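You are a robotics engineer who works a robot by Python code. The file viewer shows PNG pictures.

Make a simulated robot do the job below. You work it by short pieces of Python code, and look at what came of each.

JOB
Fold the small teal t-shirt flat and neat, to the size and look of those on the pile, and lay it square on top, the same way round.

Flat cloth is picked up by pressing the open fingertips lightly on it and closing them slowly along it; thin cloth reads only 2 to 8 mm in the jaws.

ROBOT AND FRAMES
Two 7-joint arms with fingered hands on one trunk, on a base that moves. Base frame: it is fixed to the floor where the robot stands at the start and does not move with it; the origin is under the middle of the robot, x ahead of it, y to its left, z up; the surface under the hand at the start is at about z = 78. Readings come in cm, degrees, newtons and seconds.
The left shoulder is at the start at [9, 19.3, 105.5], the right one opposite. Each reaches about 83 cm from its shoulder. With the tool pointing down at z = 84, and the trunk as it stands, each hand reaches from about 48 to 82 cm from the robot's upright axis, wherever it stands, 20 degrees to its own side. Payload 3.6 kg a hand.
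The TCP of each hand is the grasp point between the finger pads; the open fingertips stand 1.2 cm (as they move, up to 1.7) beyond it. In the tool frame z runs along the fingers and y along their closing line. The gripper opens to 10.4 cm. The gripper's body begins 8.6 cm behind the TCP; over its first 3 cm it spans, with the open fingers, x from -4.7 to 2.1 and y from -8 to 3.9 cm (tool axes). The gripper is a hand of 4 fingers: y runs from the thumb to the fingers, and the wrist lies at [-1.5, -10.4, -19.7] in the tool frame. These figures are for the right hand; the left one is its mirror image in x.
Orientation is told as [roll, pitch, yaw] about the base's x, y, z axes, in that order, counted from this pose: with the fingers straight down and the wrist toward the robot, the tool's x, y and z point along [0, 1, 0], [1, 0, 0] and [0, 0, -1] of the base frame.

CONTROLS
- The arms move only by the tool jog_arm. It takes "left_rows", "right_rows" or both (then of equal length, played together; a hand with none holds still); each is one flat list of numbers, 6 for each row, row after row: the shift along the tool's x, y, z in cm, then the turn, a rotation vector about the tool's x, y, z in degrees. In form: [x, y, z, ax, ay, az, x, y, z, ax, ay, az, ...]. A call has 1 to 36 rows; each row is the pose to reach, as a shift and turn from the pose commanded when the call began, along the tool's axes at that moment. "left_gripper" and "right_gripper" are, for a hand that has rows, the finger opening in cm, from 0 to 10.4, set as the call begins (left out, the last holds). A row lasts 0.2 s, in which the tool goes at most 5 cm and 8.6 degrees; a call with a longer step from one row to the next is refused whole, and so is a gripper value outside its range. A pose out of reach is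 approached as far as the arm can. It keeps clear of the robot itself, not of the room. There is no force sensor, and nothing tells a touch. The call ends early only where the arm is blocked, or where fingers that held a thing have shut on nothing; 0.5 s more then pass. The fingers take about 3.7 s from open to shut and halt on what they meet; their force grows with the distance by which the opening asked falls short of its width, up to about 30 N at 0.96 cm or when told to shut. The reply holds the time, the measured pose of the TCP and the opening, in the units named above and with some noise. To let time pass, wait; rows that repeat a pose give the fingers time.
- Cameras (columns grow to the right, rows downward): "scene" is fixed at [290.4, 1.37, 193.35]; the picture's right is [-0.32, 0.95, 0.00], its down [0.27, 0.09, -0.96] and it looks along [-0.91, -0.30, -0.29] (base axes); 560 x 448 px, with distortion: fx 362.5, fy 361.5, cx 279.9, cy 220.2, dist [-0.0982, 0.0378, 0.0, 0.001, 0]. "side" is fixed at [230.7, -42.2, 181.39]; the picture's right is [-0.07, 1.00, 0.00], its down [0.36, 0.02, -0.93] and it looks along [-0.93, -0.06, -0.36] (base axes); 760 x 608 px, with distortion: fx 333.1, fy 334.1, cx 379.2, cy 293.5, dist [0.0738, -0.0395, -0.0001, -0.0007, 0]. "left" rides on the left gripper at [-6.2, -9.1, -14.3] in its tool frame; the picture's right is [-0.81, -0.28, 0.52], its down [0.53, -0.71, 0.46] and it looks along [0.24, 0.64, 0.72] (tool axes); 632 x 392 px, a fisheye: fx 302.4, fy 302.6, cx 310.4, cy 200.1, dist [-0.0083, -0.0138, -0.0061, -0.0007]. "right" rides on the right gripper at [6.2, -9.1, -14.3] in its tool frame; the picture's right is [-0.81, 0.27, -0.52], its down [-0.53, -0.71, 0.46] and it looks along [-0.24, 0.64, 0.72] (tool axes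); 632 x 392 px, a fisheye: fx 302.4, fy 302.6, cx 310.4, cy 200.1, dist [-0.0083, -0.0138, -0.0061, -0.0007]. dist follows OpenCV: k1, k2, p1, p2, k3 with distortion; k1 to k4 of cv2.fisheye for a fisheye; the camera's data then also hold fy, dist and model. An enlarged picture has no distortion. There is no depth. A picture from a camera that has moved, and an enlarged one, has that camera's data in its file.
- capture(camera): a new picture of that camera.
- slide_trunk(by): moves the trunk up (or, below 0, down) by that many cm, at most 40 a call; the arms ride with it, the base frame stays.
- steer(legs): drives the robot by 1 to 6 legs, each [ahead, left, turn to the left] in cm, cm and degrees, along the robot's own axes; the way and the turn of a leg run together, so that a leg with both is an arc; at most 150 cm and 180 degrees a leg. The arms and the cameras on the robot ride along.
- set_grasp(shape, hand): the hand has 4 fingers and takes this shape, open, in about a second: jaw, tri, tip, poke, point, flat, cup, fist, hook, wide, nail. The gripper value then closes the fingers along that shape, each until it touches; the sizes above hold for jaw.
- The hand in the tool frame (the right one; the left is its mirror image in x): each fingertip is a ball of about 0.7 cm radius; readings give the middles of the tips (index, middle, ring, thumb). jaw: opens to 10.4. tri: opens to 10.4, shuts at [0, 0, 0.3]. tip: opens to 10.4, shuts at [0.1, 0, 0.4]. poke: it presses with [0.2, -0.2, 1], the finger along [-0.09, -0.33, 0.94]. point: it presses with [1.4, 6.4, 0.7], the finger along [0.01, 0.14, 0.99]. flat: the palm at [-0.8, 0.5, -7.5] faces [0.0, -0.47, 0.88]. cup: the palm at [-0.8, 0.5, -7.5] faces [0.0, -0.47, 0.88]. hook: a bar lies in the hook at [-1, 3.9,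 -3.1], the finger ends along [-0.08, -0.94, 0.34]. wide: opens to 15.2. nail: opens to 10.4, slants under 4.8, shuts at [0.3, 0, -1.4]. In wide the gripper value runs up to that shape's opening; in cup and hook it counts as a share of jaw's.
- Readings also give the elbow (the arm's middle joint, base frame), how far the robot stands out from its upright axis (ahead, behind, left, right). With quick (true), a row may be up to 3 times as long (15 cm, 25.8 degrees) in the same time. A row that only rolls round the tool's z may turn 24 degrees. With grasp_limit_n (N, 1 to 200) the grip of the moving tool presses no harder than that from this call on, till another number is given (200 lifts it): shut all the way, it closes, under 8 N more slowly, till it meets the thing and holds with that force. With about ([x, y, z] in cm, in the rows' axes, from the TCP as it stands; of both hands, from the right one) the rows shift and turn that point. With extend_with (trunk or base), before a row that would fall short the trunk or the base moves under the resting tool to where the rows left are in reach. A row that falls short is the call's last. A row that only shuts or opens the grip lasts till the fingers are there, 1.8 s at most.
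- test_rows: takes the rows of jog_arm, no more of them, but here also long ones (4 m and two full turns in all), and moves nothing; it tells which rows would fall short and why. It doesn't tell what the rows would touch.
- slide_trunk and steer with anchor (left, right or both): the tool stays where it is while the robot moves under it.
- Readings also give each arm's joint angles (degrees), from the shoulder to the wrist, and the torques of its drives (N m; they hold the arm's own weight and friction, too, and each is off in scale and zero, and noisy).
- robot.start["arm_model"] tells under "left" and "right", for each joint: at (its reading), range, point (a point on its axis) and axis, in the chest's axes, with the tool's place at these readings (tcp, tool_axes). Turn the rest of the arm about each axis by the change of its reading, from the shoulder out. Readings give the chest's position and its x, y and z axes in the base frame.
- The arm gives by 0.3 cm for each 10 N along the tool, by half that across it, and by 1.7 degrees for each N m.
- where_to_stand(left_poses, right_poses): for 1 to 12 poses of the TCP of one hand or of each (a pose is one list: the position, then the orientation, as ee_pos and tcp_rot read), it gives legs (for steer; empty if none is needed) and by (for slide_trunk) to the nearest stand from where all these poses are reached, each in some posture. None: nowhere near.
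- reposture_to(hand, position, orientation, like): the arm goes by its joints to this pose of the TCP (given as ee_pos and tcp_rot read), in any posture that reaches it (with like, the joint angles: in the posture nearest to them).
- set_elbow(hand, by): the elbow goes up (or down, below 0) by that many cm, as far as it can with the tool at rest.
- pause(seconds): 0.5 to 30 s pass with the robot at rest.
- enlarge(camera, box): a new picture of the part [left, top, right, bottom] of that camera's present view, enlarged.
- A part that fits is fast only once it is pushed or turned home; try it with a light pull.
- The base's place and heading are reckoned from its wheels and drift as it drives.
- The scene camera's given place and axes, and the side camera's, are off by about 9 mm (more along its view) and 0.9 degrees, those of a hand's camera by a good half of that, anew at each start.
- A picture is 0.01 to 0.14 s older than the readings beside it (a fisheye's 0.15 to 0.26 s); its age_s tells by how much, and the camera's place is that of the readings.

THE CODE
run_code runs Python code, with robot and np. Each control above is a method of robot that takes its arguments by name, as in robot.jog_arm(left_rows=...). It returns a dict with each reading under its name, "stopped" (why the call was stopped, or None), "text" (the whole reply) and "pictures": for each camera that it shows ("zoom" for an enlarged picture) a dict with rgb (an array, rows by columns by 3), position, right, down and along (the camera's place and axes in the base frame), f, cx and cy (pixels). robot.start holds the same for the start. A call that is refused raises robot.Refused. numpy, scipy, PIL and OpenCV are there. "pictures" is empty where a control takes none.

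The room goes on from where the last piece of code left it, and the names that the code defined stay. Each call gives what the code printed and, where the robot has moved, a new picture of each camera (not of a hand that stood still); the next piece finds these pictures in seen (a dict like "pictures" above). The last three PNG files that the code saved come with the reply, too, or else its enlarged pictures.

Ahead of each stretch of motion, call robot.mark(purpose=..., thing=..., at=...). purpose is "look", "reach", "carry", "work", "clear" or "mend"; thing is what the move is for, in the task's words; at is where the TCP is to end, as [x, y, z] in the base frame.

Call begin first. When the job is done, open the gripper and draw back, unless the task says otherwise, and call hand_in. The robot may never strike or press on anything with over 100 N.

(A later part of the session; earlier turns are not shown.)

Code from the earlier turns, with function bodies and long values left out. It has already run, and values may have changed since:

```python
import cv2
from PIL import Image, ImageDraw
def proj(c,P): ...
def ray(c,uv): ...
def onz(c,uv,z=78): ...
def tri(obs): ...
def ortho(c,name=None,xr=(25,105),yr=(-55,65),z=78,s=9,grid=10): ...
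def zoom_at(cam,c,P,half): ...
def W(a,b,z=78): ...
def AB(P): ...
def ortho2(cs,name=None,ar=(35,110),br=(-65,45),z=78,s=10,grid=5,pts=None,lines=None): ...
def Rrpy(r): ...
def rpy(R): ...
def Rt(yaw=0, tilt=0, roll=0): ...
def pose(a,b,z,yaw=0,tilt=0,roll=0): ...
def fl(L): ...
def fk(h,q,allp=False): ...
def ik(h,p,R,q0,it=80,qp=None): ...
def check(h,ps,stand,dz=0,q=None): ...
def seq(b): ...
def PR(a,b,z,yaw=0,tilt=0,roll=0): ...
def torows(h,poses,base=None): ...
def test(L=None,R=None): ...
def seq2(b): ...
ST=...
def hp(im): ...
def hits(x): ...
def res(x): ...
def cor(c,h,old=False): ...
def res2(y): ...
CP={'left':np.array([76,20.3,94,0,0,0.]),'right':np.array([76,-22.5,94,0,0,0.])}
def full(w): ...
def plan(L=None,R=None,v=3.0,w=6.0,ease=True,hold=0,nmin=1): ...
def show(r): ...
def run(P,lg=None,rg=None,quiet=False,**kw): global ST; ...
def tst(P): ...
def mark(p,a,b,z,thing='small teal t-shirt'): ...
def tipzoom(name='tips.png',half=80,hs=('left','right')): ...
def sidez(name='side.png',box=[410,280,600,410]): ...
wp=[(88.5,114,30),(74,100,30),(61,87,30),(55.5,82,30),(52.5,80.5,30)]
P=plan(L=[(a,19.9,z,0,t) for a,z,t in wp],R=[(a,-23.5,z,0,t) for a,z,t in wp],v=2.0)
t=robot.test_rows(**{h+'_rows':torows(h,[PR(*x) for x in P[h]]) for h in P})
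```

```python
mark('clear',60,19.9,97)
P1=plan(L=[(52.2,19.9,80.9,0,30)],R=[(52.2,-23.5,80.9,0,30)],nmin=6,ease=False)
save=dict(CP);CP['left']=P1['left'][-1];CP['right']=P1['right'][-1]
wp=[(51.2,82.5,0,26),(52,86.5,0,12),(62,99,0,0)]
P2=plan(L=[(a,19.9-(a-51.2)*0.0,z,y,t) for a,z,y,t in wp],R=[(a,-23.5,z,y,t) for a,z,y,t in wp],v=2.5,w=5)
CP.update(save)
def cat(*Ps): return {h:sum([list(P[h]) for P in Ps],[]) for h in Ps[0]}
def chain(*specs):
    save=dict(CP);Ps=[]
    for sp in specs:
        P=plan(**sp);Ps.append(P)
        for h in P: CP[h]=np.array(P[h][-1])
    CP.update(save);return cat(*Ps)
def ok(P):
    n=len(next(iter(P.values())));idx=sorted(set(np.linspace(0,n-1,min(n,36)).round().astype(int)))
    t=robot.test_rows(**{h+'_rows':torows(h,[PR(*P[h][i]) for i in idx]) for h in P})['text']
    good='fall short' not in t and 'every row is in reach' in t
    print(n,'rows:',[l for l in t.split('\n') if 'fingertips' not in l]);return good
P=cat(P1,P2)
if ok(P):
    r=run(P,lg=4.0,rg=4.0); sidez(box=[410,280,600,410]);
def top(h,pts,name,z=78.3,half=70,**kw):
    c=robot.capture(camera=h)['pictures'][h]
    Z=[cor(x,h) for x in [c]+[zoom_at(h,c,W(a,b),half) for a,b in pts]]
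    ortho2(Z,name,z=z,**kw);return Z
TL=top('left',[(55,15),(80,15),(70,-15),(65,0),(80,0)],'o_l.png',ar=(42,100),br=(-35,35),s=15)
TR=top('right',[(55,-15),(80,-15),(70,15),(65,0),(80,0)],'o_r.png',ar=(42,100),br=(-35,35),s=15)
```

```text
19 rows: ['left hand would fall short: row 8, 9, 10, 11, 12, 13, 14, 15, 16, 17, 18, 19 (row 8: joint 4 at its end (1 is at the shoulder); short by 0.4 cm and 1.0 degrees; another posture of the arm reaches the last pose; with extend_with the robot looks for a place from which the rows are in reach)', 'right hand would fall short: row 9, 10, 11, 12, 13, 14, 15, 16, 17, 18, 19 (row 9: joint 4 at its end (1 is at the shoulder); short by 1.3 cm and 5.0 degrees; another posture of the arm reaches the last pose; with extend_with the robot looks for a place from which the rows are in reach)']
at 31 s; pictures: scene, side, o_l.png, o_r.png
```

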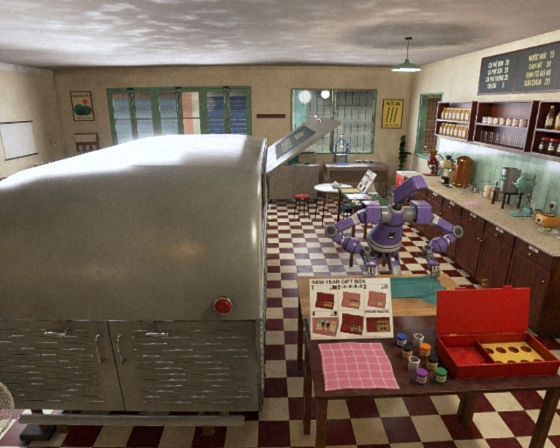

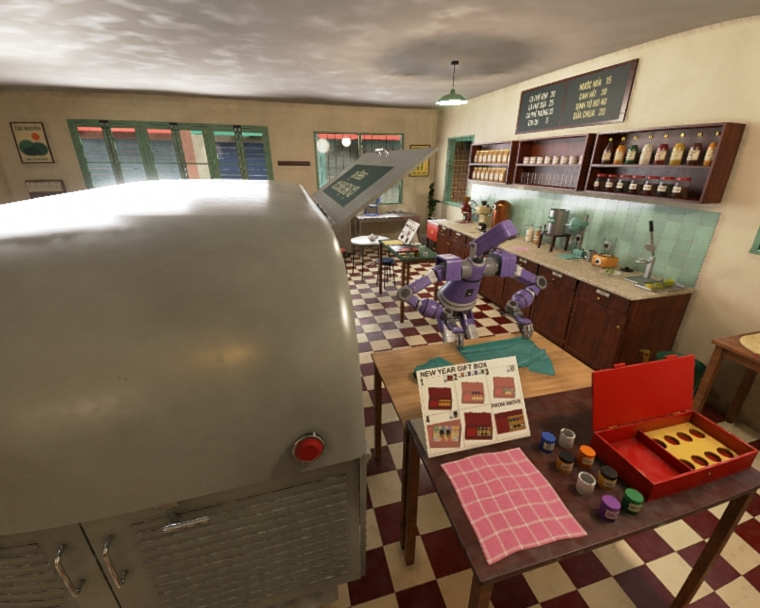

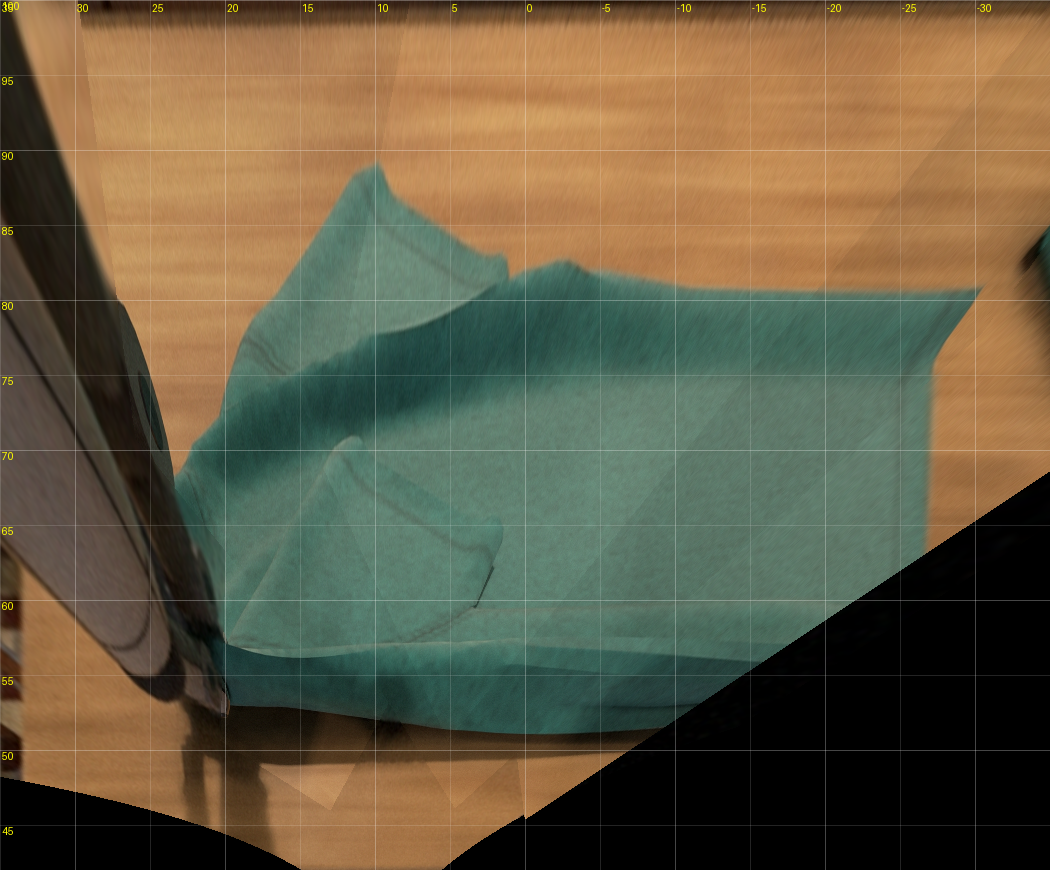

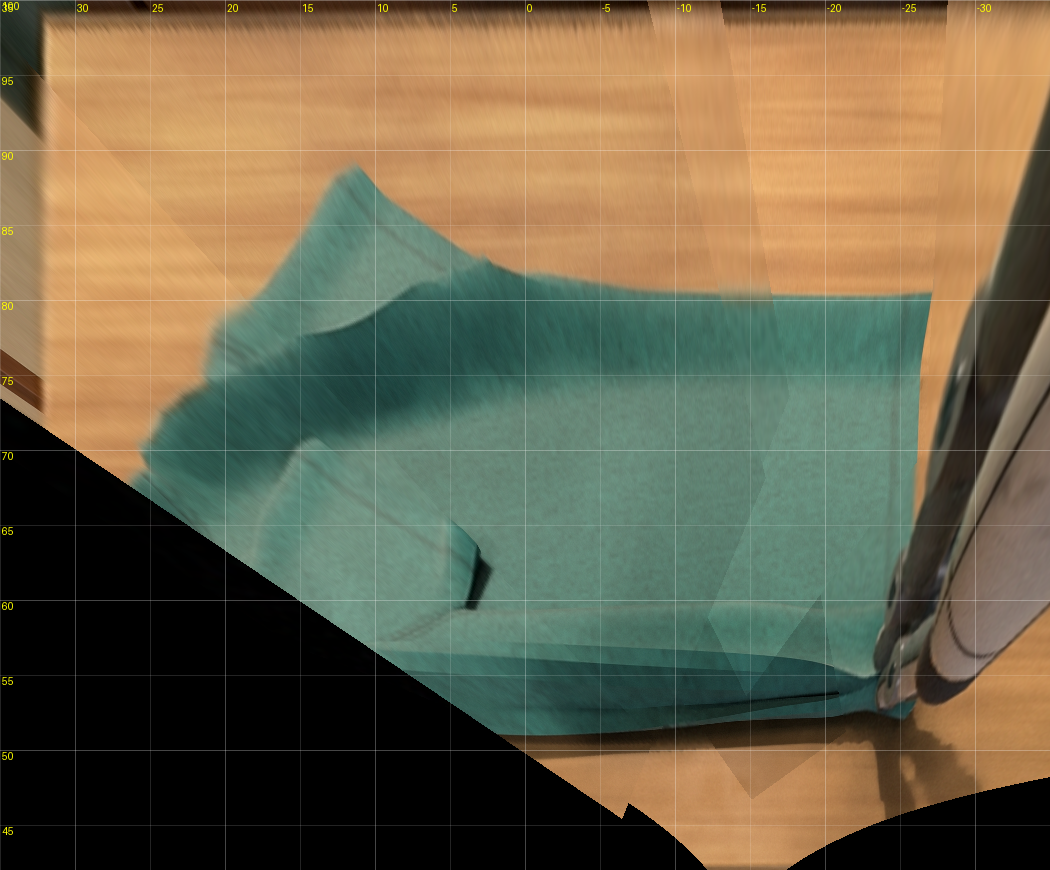

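```python
a=robot.enlarge(camera='scene',box=[385,268,450,312])['pictures']['zoom']
b=robot.enlarge(camera='side',box=[490,335,570,385])['pictures']['zoom']
c=robot.capture(camera='right')['pictures']['right']
d=zoom_at('right',c,W(75,-20),60); e=zoom_at('right',c,W(75,8),50)
Image.fromarray(a['rgb']).resize((a['rgb'].shape[1]*2,a['rgb'].shape[0]*2),Image.BICUBIC).save('a.png');Image.fromarray(b['rgb']).save('b.png');Image.fromarray(np.hstack([e['rgb'],d['rgb']])).save('c.png')
```

```text
at 31 s; pictures: a.png, b.png, c.png
```

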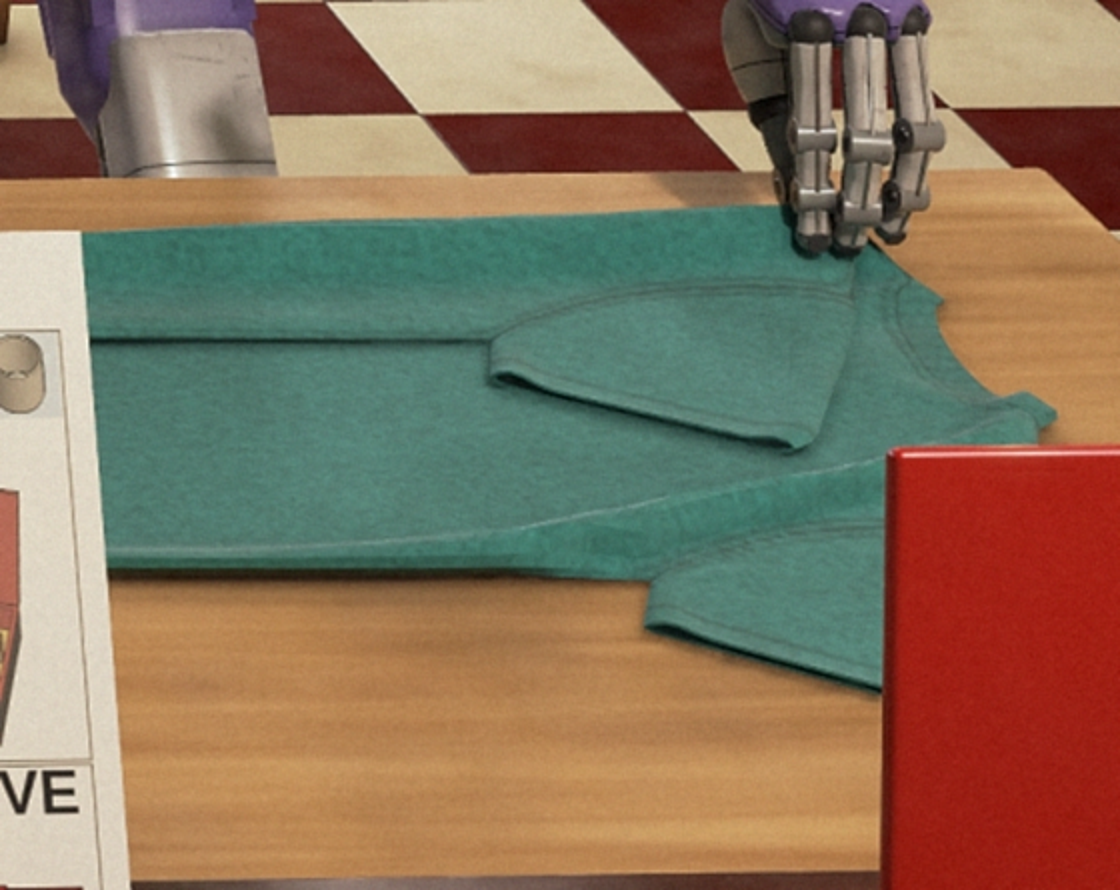

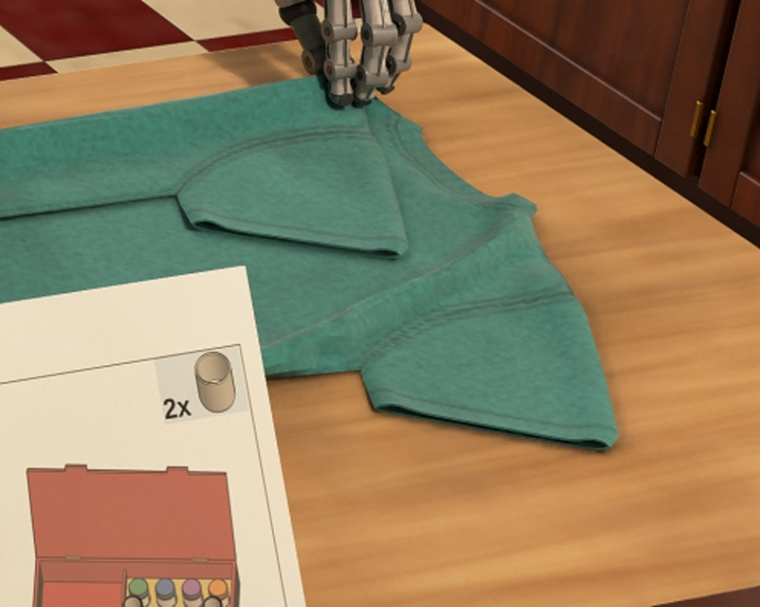

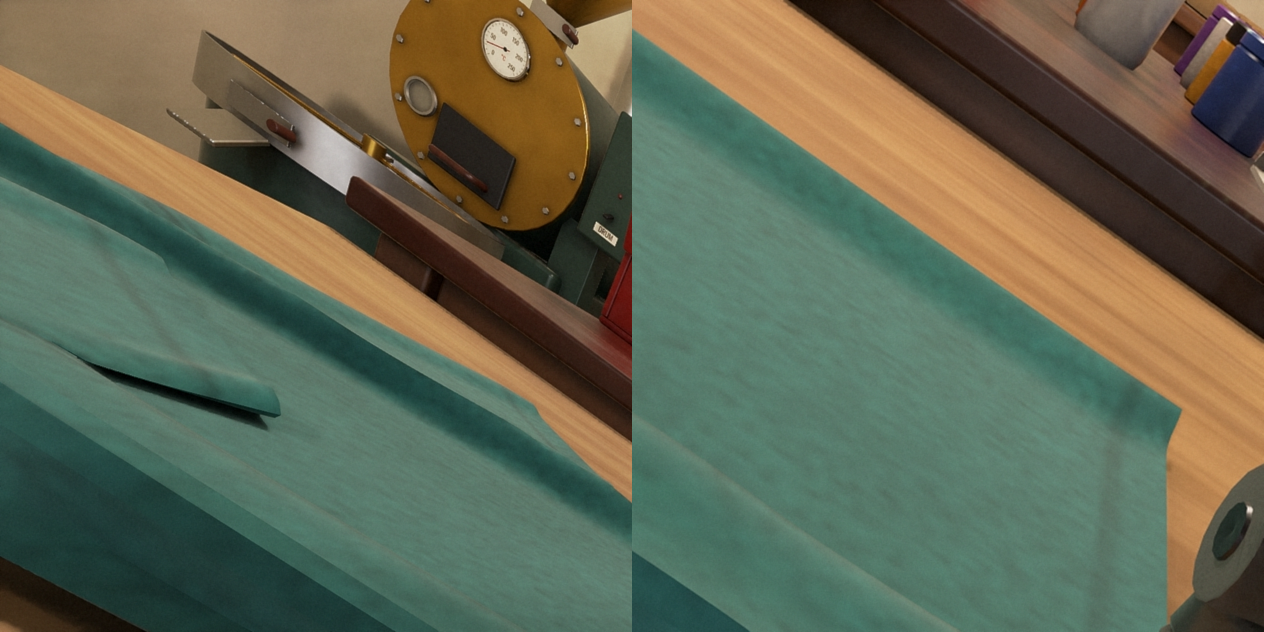

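```python
wp=[(52.3,1,82.5,8,27),(53.2,2.5,85,16,18),(57,2.5,90,14,6),(64,-1,98,0,0)]
P=chain(dict(L=[(52.4,19.9,80.8,0,30)],R=[(52.4,-23.5,80.8,0,30)],nmin=6,ease=False),
        dict(L=[(a,19.9+o,z,-y,t) for a,o,z,y,t in wp],R=[(a,-23.5-o,z,y,t) for a,o,z,y,t in wp],v=2.5,w=5))
mark('clear',64,18.9,98)
if ok(P):
    r=run(P,lg=4.0,rg=4.0)
    TL=top('left',[(55,15),(80,15),(70,-15),(65,0),(80,0)],'o_l.png',ar=(42,100),br=(-35,35),s=15)
    TR=top('right',[(55,-15),(80,-15),(70,15),(65,0),(80,0)],'o_r.png',ar=(42,100),br=(-35,35),s=15)
    sidez(box=[440,310,590,400]);
```

```text
20 rows: ['every row is in reach']
left [64.06 18.9  98.  ] dev [ 0.06 -0.    0.  ] [ 0.1 -0.1  0.2] w 4.0 q [82.1, 55.4, -44.8, 125.7, 50.0, -92.1, 53.9] 
   tq [9.51, 3.79, 6.9, 0.95, -0.53, 0.62, 0.04] tips [[-0.57, 2.72, 0.46], [1.15, 2.75, 0.41], [2.81, 2.73, 0.08], [-0.06, -2.82, 0.31]]
right [ 64.08 -22.41  98.01] dev [0.08 0.09 0.01] [0.3 0.2 0.2] w 4.12 q [82.4, 56.5, -45.0, 124.7, 51.0, -90.5, 52.7] 
   tq [12.22, 4.39, 6.78, 1.57, -0.56, 0.32, -0.07] tips [[0.59, 2.65, 0.41], [-1.09, 2.77, 0.51], [-2.82, 2.69, -0.02], [0.0, -2.8, 0.37]]
t 36.2 stopped None base [13.65, 3.65, 18.5] chest [18.58, 5.1, 117.79]
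at 36 s; pictures: scene, right, left, side, o_l.png, o_r.png, side.png
```

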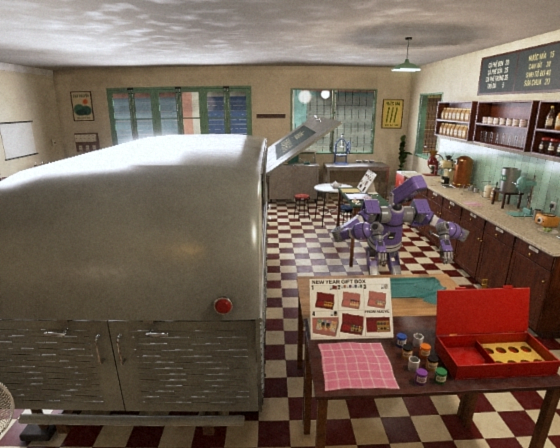

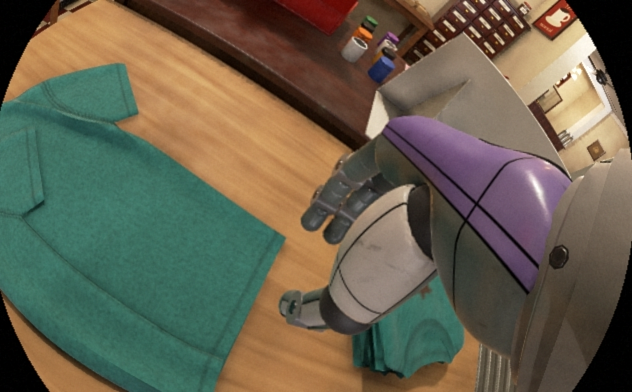

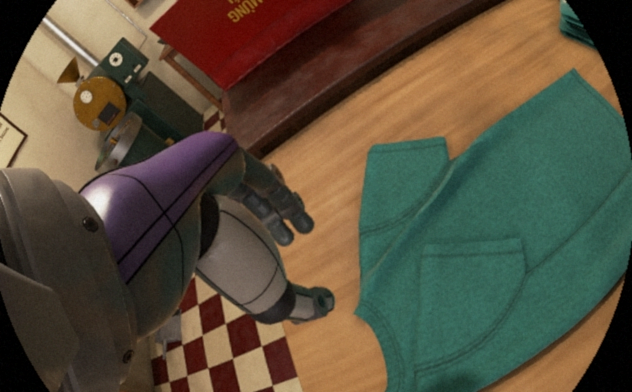

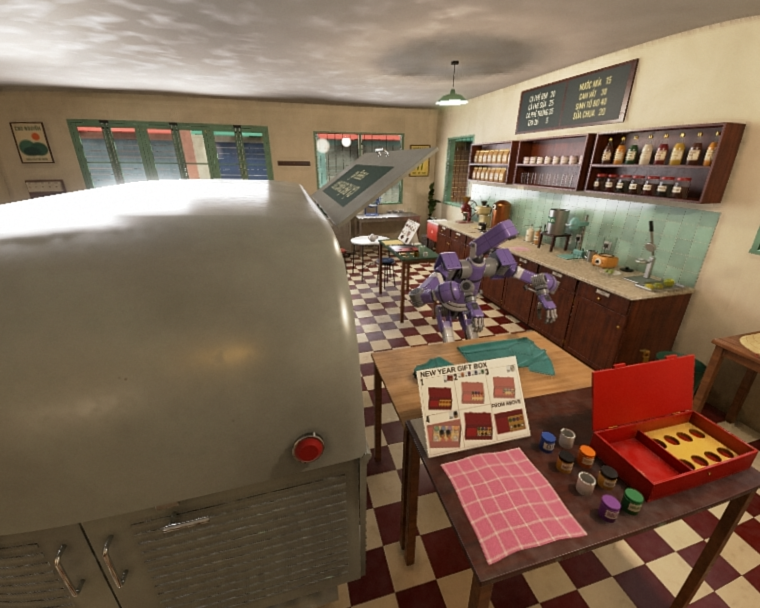

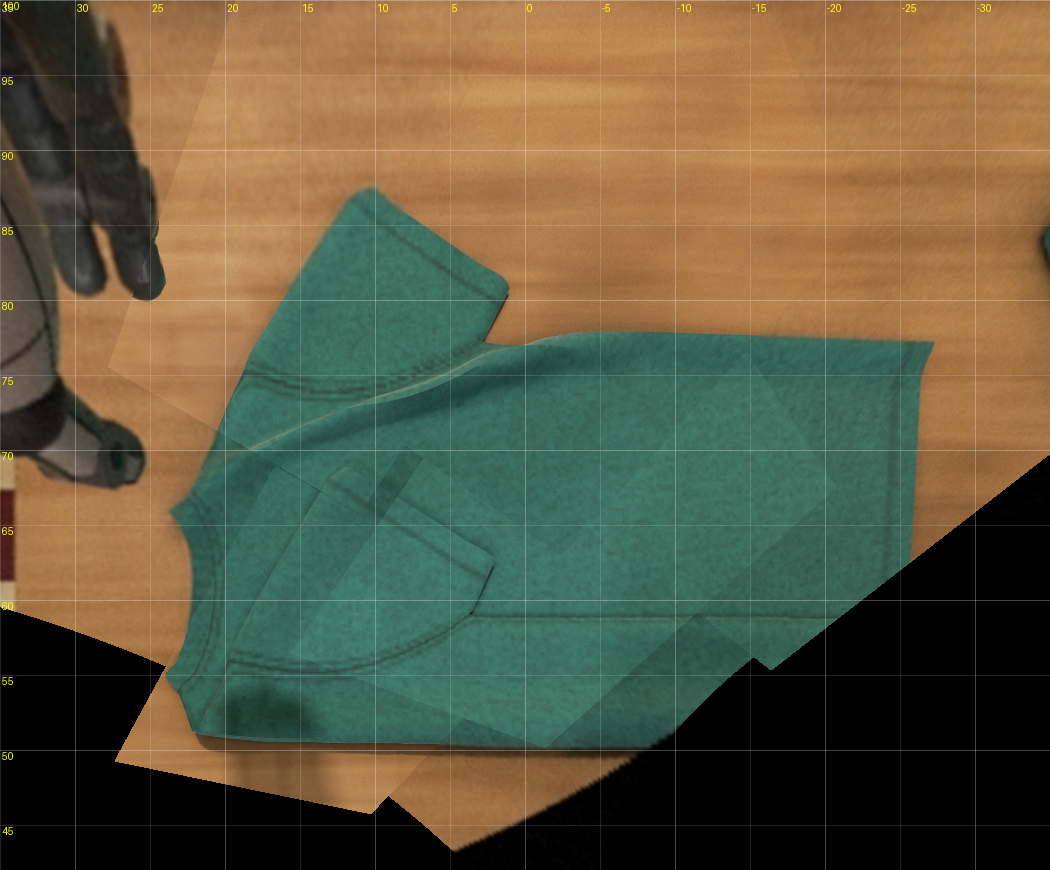

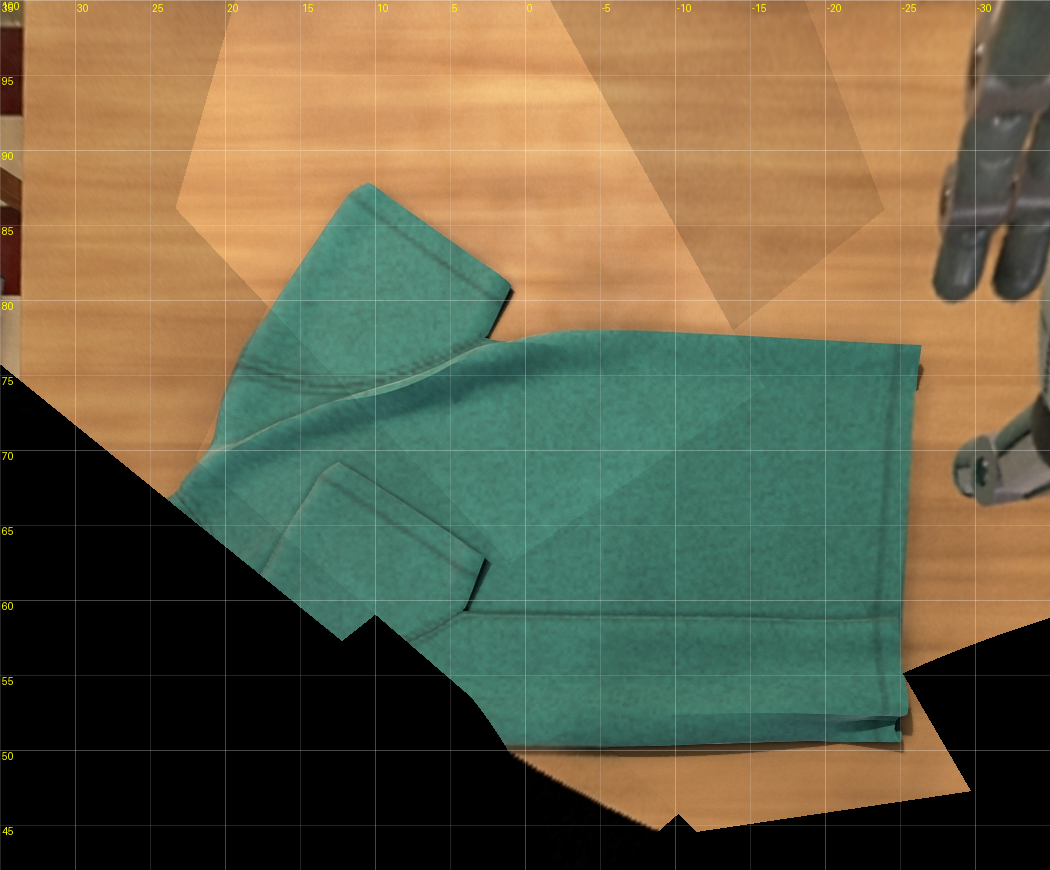

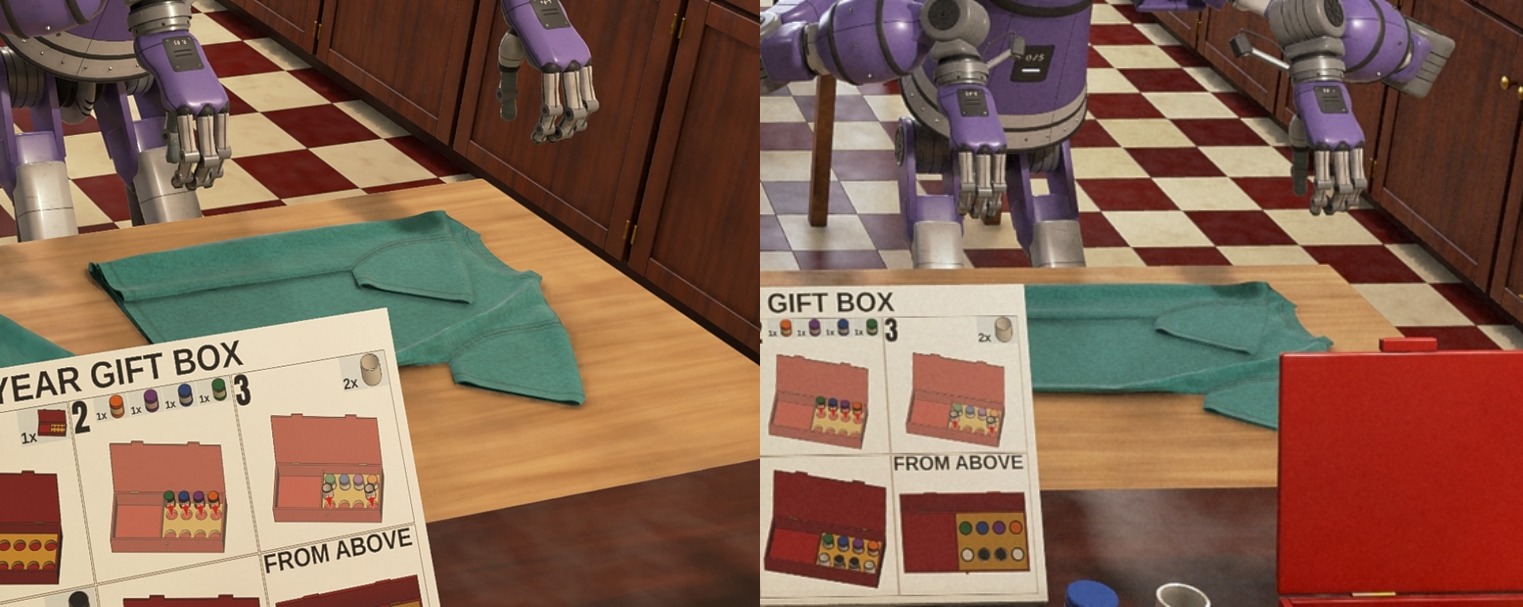

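```python
def hmap(ZA,ZB,name,ar,br,zs=np.arange(77.4,83,0.1),s=8,win=9,z0=77.7,zspan=4):
    best=None;sc=[]
    def f(Z,z):
        im=ortho2(Z,ar=ar,br=br,z=z,s=s);g=im.astype(np.float32).mean(2)
        return cv2.GaussianBlur(g,(0,0),0.8)-cv2.GaussianBlur(g,(0,0),4),im
    for z in zs:
        A,ia=f(ZA,z);B,ib=f(ZB,z);G=lambda x:cv2.GaussianBlur(x,(0,0),win*0.6)
        n=G(A*B)/np.sqrt(G(A*A)*G(B*B)+1e-3);n[(ia.sum(2)==0)|(ib.sum(2)==0)]=0;sc.append(n)
    sc=np.array(sc);H=zs[sc.argmax(0)];Q=sc.max(0)
    col=cv2.applyColorMap(np.clip((H-z0)/zspan*255,0,255).astype(np.uint8),cv2.COLORMAP_JET)[...,::-1].copy();col[Q<0.45]=0
    I=Image.fromarray(col).resize((col.shape[1]*2,col.shape[0]*2),0);D=ImageDraw.Draw(I)
    for a in np.arange(np.ceil(ar[0]/2.5)*2.5+2.5,ar[1],2.5):
        for b in np.arange(np.ceil(br[0]/5)*5+5,br[1],5):
            i=int((ar[1]-a)*s);j=int((br[1]-b)*s)
            if i<H.shape[0] and j<H.shape[1] and Q[i,j]>0.45:D.text((2*j-10,2*i-5),'%.1f'%H[i,j],fill=(255,255,255),stroke_width=1,stroke_fill=(0,0,0))
    for a in range(int(np.ceil(ar[0]/5))*5,int(ar[1]),5):D.text((0,(ar[1]-a)*s*2-5),str(a),fill=(255,255,0))
    for b in range(int(np.ceil(br[0]/5))*5,int(br[1]),5):D.text(((br[1]-b)*s*2-5,0),str(b),fill=(255,255,0))
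    I.save(name);return H,Q
H,Q=hmap(TL,TR,'h.png',(45,92),(-32,28))
c=robot.capture(camera='right')['pictures']['right']
d=zoom_at('right',c,W(54,-22,79),45);e=zoom_at('right',c,W(75,-24,79),45)
b=robot.enlarge(camera='side',box=[450,338,490,368])['pictures']['zoom']
Image.fromarray(np.hstack([e['rgb'],d['rgb']])).save('c.png');Image.fromarray(b['rgb']).save('b.png')
```

```text
at 36 s; pictures: h.png, c.png, b.png
```

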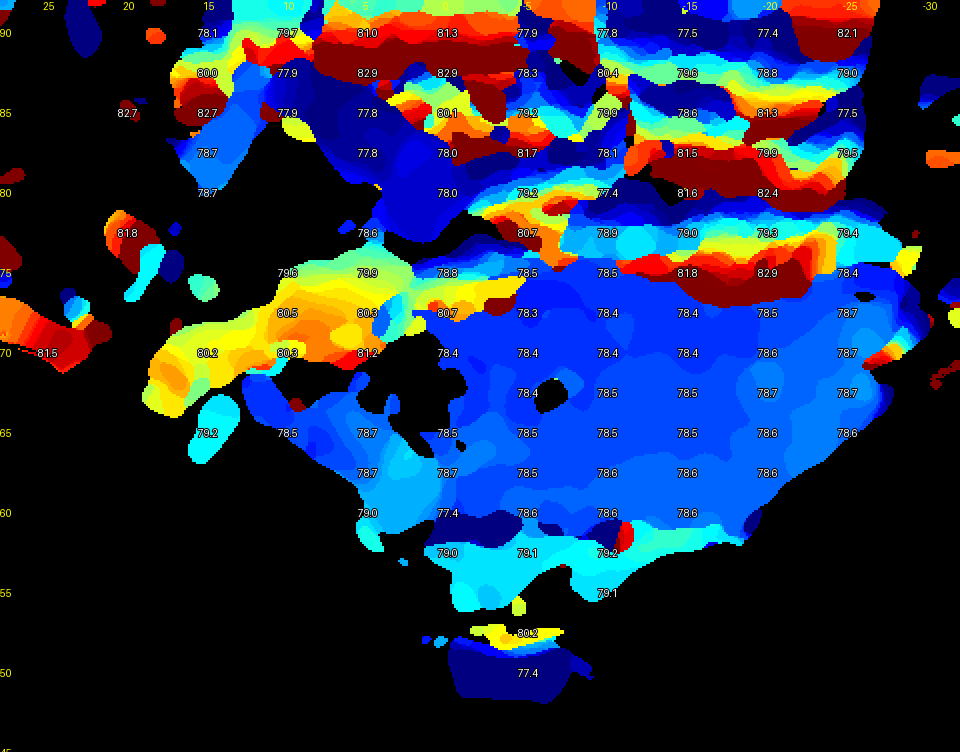

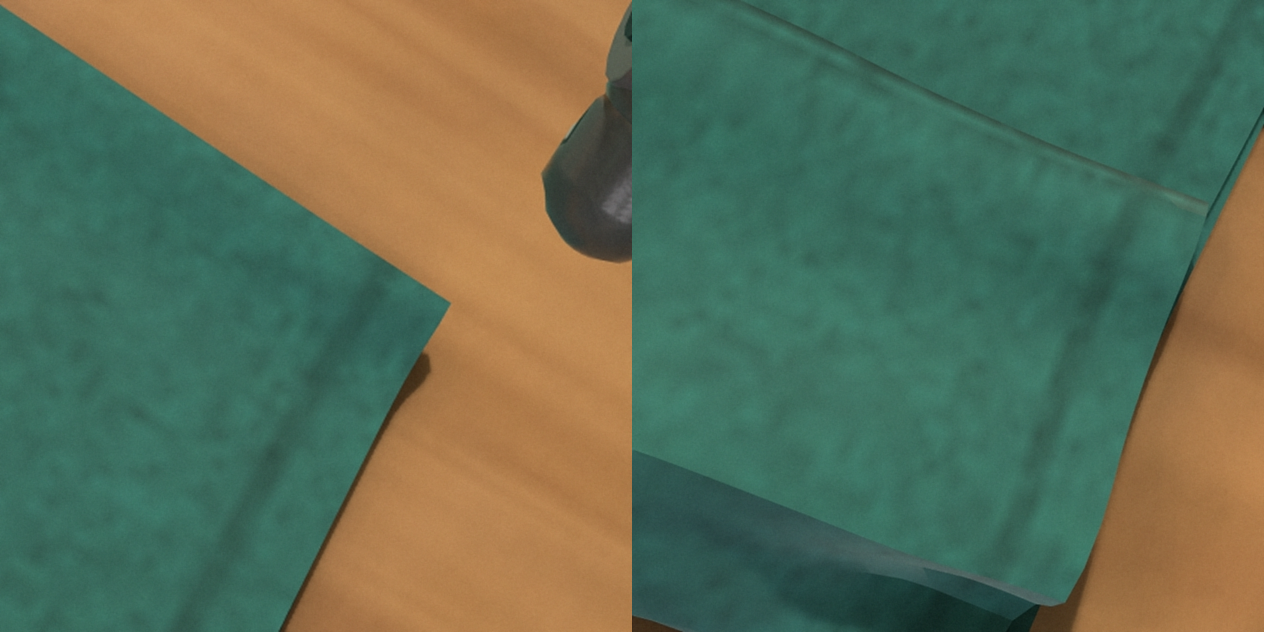

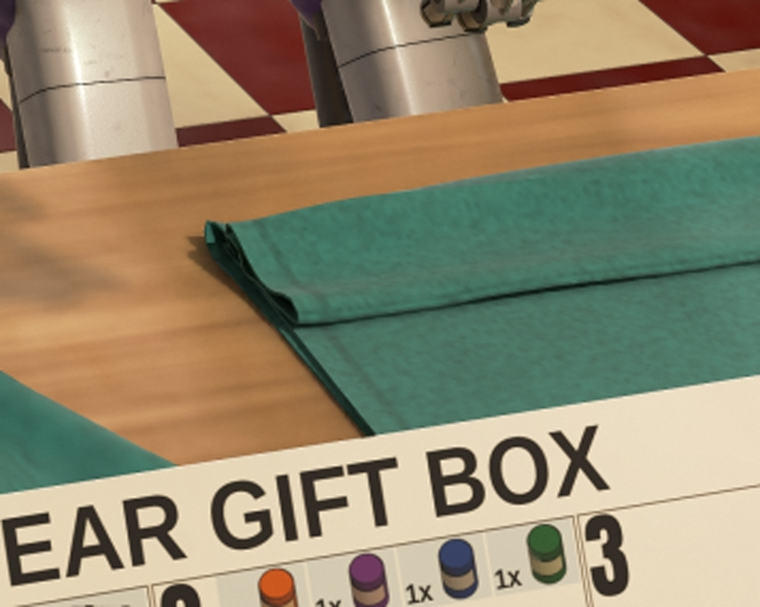

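```python
mark('reach',85.2,8.4,79)
P=chain(dict(L=[(82,10,88,-20,-2),(85.2,8.4,81,-25,-3)],R=[(74.5,-23.3,88,0,-2),(76.1,-23.5,81,0,-4)],v=2.8),
        dict(L=[(85.2,8.4,79.0,-25,-3)],R=[(76.1,-23.5,79.0,0,-4)],v=0.7,ease=False))
if ok(P):
    r=run(P);tipzoom()
```

```text
16 rows: ['every row is in reach']
left [85.33  8.37 79.3 ] dev [ 0.13 -0.03  0.3 ] [-0.4 -0.3 -0.1] w 4.0 q [91.4, 9.5, -54.3, 33.8, 55.7, -49.6, -8.4] 
   tq [13.16, 0.39, 2.48, 2.76, 0.06, 0.25, 0.02] tips [[-0.56, 2.61, 0.48], [1.15, 2.75, 0.41], [2.81, 2.73, 0.08], [-0.06, -2.82, 0.31]]
right [ 76.22 -23.49  79.31] dev [0.12 0.01 0.31] [-0.7  0.2  0.1] w 4.08 q [76.0, 38.1, -54.1, 80.6, 38.7, -62.4, 36.2] 
   tq [12.79, 3.98, 5.31, 3.34, -0.09, 0.24, -0.09] tips [[0.61, 2.51, 0.26], [-1.1, 2.75, 0.35], [-2.82, 2.69, -0.02], [0.0, -2.8, 0.37]]
t 39.9 stopped None base [13.65, 3.65, 18.5] chest [18.47, 5.06, 117.86]
at 40 s; pictures: scene, right, left, side, tips.png
```

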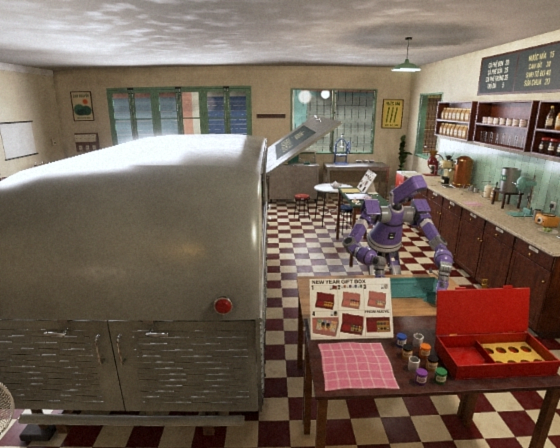

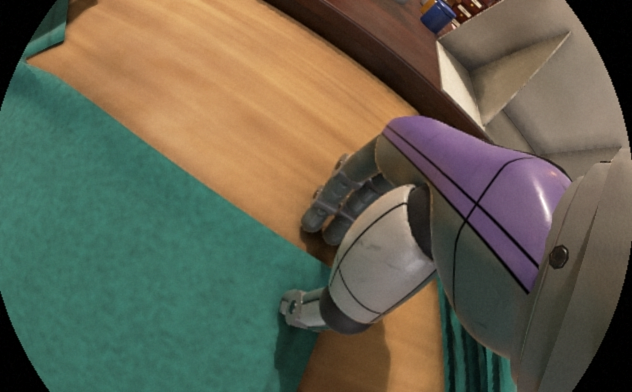

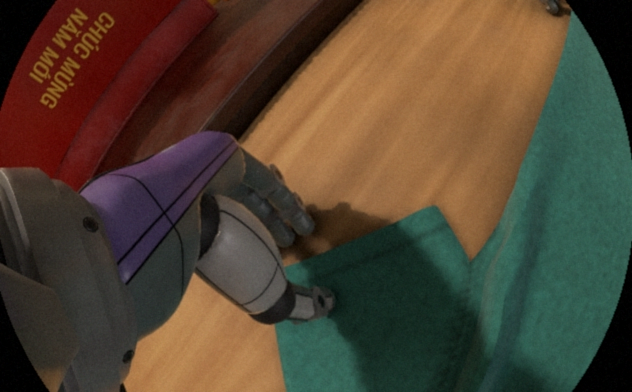

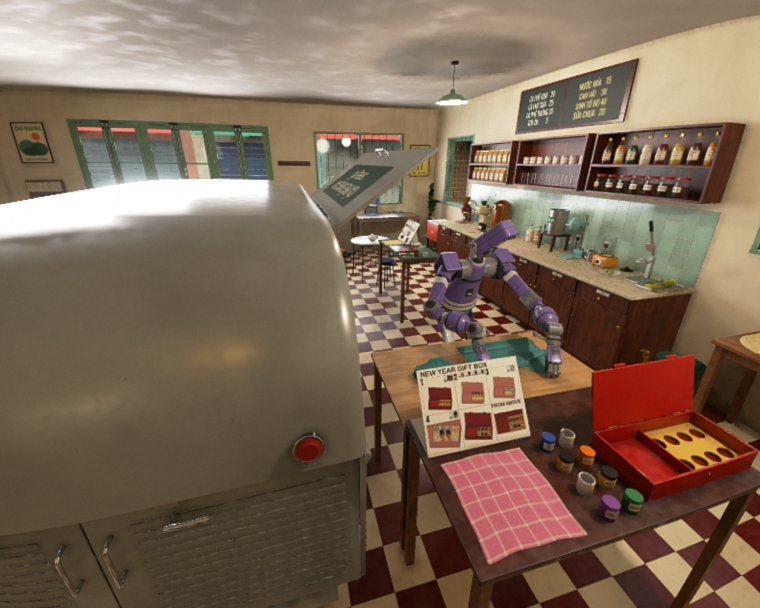

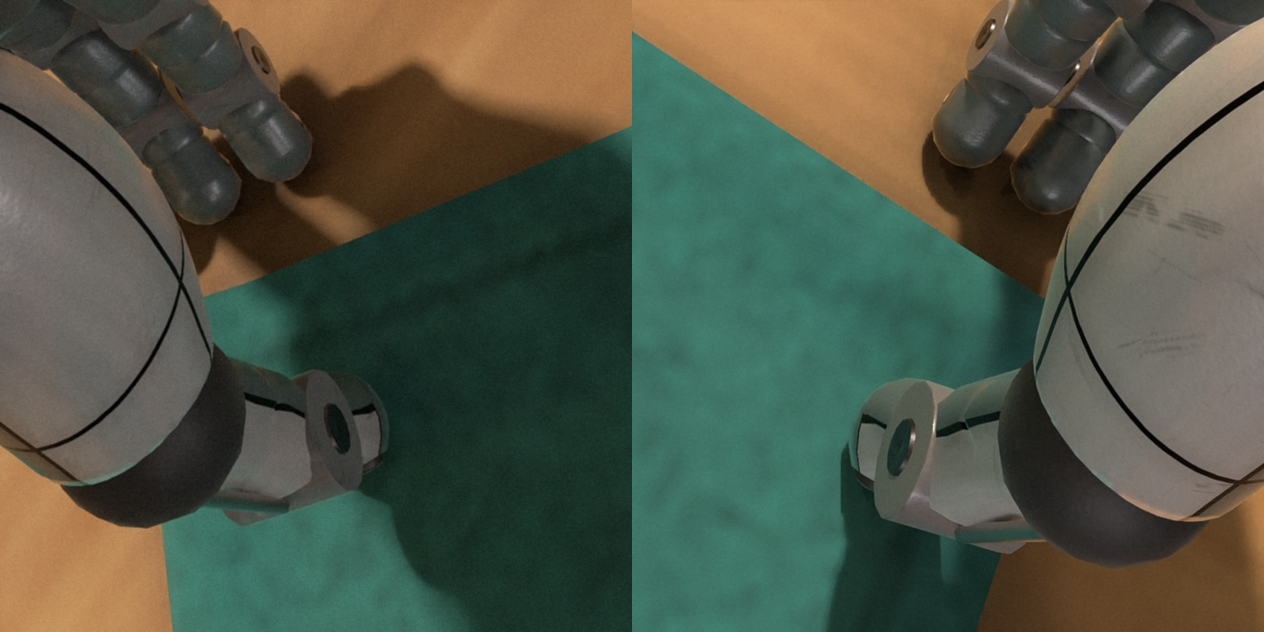

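```python
print(CP, ST['time'])
mark('work',84.4,8.8,79)
P=plan(L=[(84.4,8.8,79.0,-25,-3)],R=[(74.7,-23.5,79.0,0,-3)],nmin=6,ease=False,hold=4)
r=run(P,lg=0,rg=0);tipzoom()
```

```text
{'left': array([ 85.2,   8.4,  79. , -25. ,  -3. ,   0. ]), 'right': array([ 76.1, -23.5,  79. ,   0. ,  -4. ,   0. ])} 39.9
left [84.43  8.76 79.29] dev [ 0.03 -0.04  0.29] [-0.2 -0.2 -0.1] w 0.0 q [89.5, 12.6, -54.8, 40.6, 54.2, -51.4, -4.7] 
   tq [13.19, 1.03, 3.3, 2.62, 0.02, 0.42, 0.03] tips [[-0.69, 0.05, 0.42], [1.06, 0.21, 0.51], [2.94, 0.07, -0.01], [0.23, -0.5, 0.3]]
right [ 74.79 -23.42  79.29] dev [0.09 0.08 0.29] [-0.2  0.   0. ] w 0.0 q [74.0, 40.2, -53.8, 85.4, 37.2, -63.2, 38.5] 
   tq [11.81, 4.29, 5.23, 2.43, -0.24, 0.3, -0.17] tips [[0.82, 0.31, 0.42], [-0.84, 0.07, 0.39], [-2.83, 0.0, 0.01], [0.0, -0.54, 0.31]]
t 42.4 stopped None base [13.65, 3.65, 18.5] chest [18.46, 5.05, 117.84]
at 43 s; pictures: scene, right, left, side, tips.png
```

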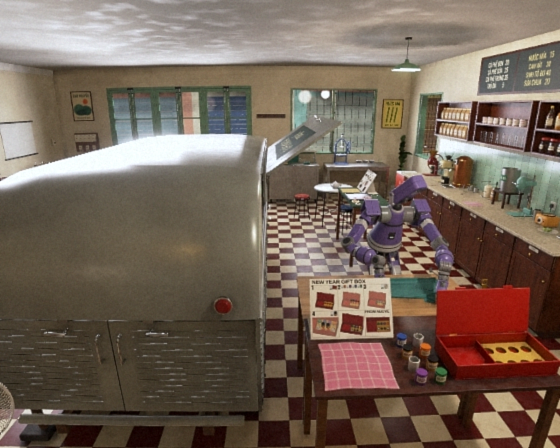

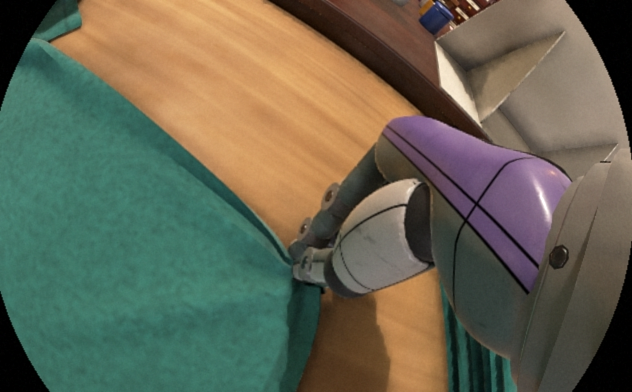

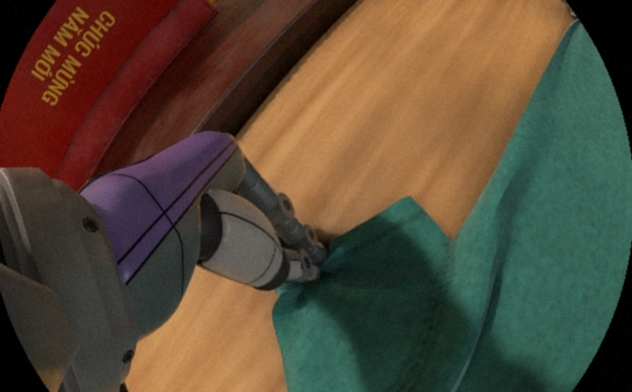

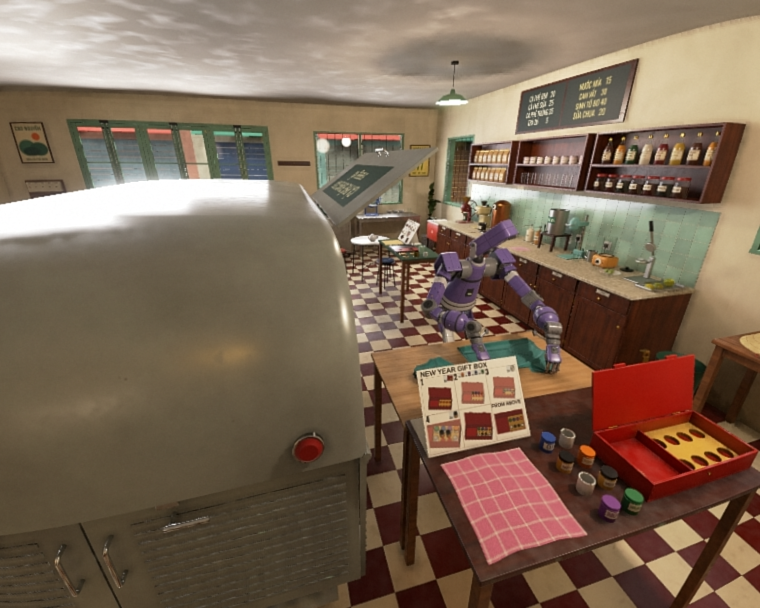

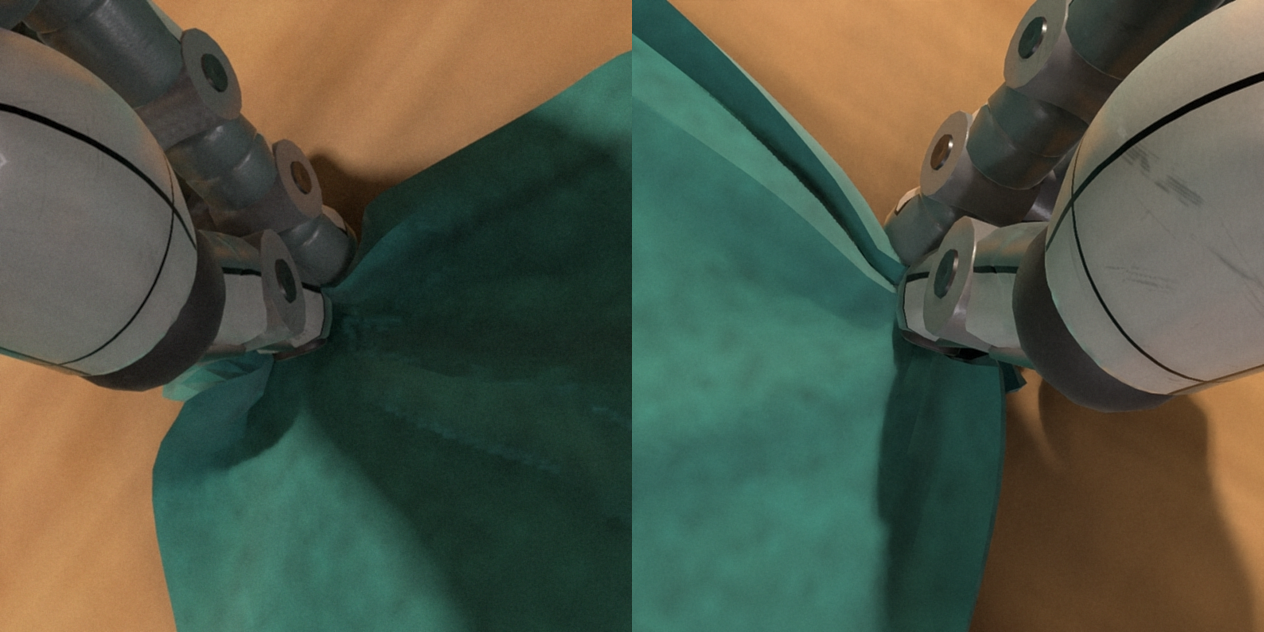

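```python
mark('work',68,9.2,92)
def arcL(ph): 
    f=np.radians(ph);return (69.8+14.6*np.cos(f),8.8+0.6*ph/180,79.2+12.6*np.sin(f)+2.0*ph/180,-25+42*ph/180,-3+23*ph/180)
def arcR(ph):
    f=np.radians(ph);return (69.4+5.3*np.cos(f),-23.5,79.2+4.9*np.sin(f)+1.5*ph/180,0,-3+28*ph/180)
ph=[20,45,70,100]
P=plan(L=[arcL(x) for x in ph],R=[arcR(x) for x in ph],v=1.8,w=5)
if ok(P):
    r=run(P);sidez(box=[440,300,590,400]);
```

```text
16 rows: ['every row is in reach']
left [67.34  9.18 92.75] dev [0.07 0.04 0.03] [ 0.2 -0.1 -0.2] w 0.0 q [76.6, 38.7, -53.9, 122.6, 23.6, -89.8, 59.6] 
   tq [10.16, 1.85, 6.36, 2.62, -0.68, 0.39, 0.09] tips [[-0.69, 0.05, 0.42], [1.06, 0.08, 0.5], [2.94, 0.07, -0.01], [0.23, -0.5, 0.3]]
right [ 68.55 -23.45  84.85] dev [ 0.07  0.05 -0.01] [ 0.3 -0.1 -0.2] w 0.0 q [61.8, 55.2, -49.6, 116.0, 20.5, -62.4, 57.0] 
   tq [11.29, 6.05, 7.09, 3.07, -0.47, 0.43, -0.16] tips [[0.58, 0.15, 0.39], [-1.04, 0.13, 0.43], [-2.83, -0.16, -0.01], [0.03, -0.5, 0.27]]
t 46.6 stopped None base [13.65, 3.66, 18.5] chest [18.58, 5.09, 117.76]
at 47 s; pictures: scene, right, left, side, side.png
```

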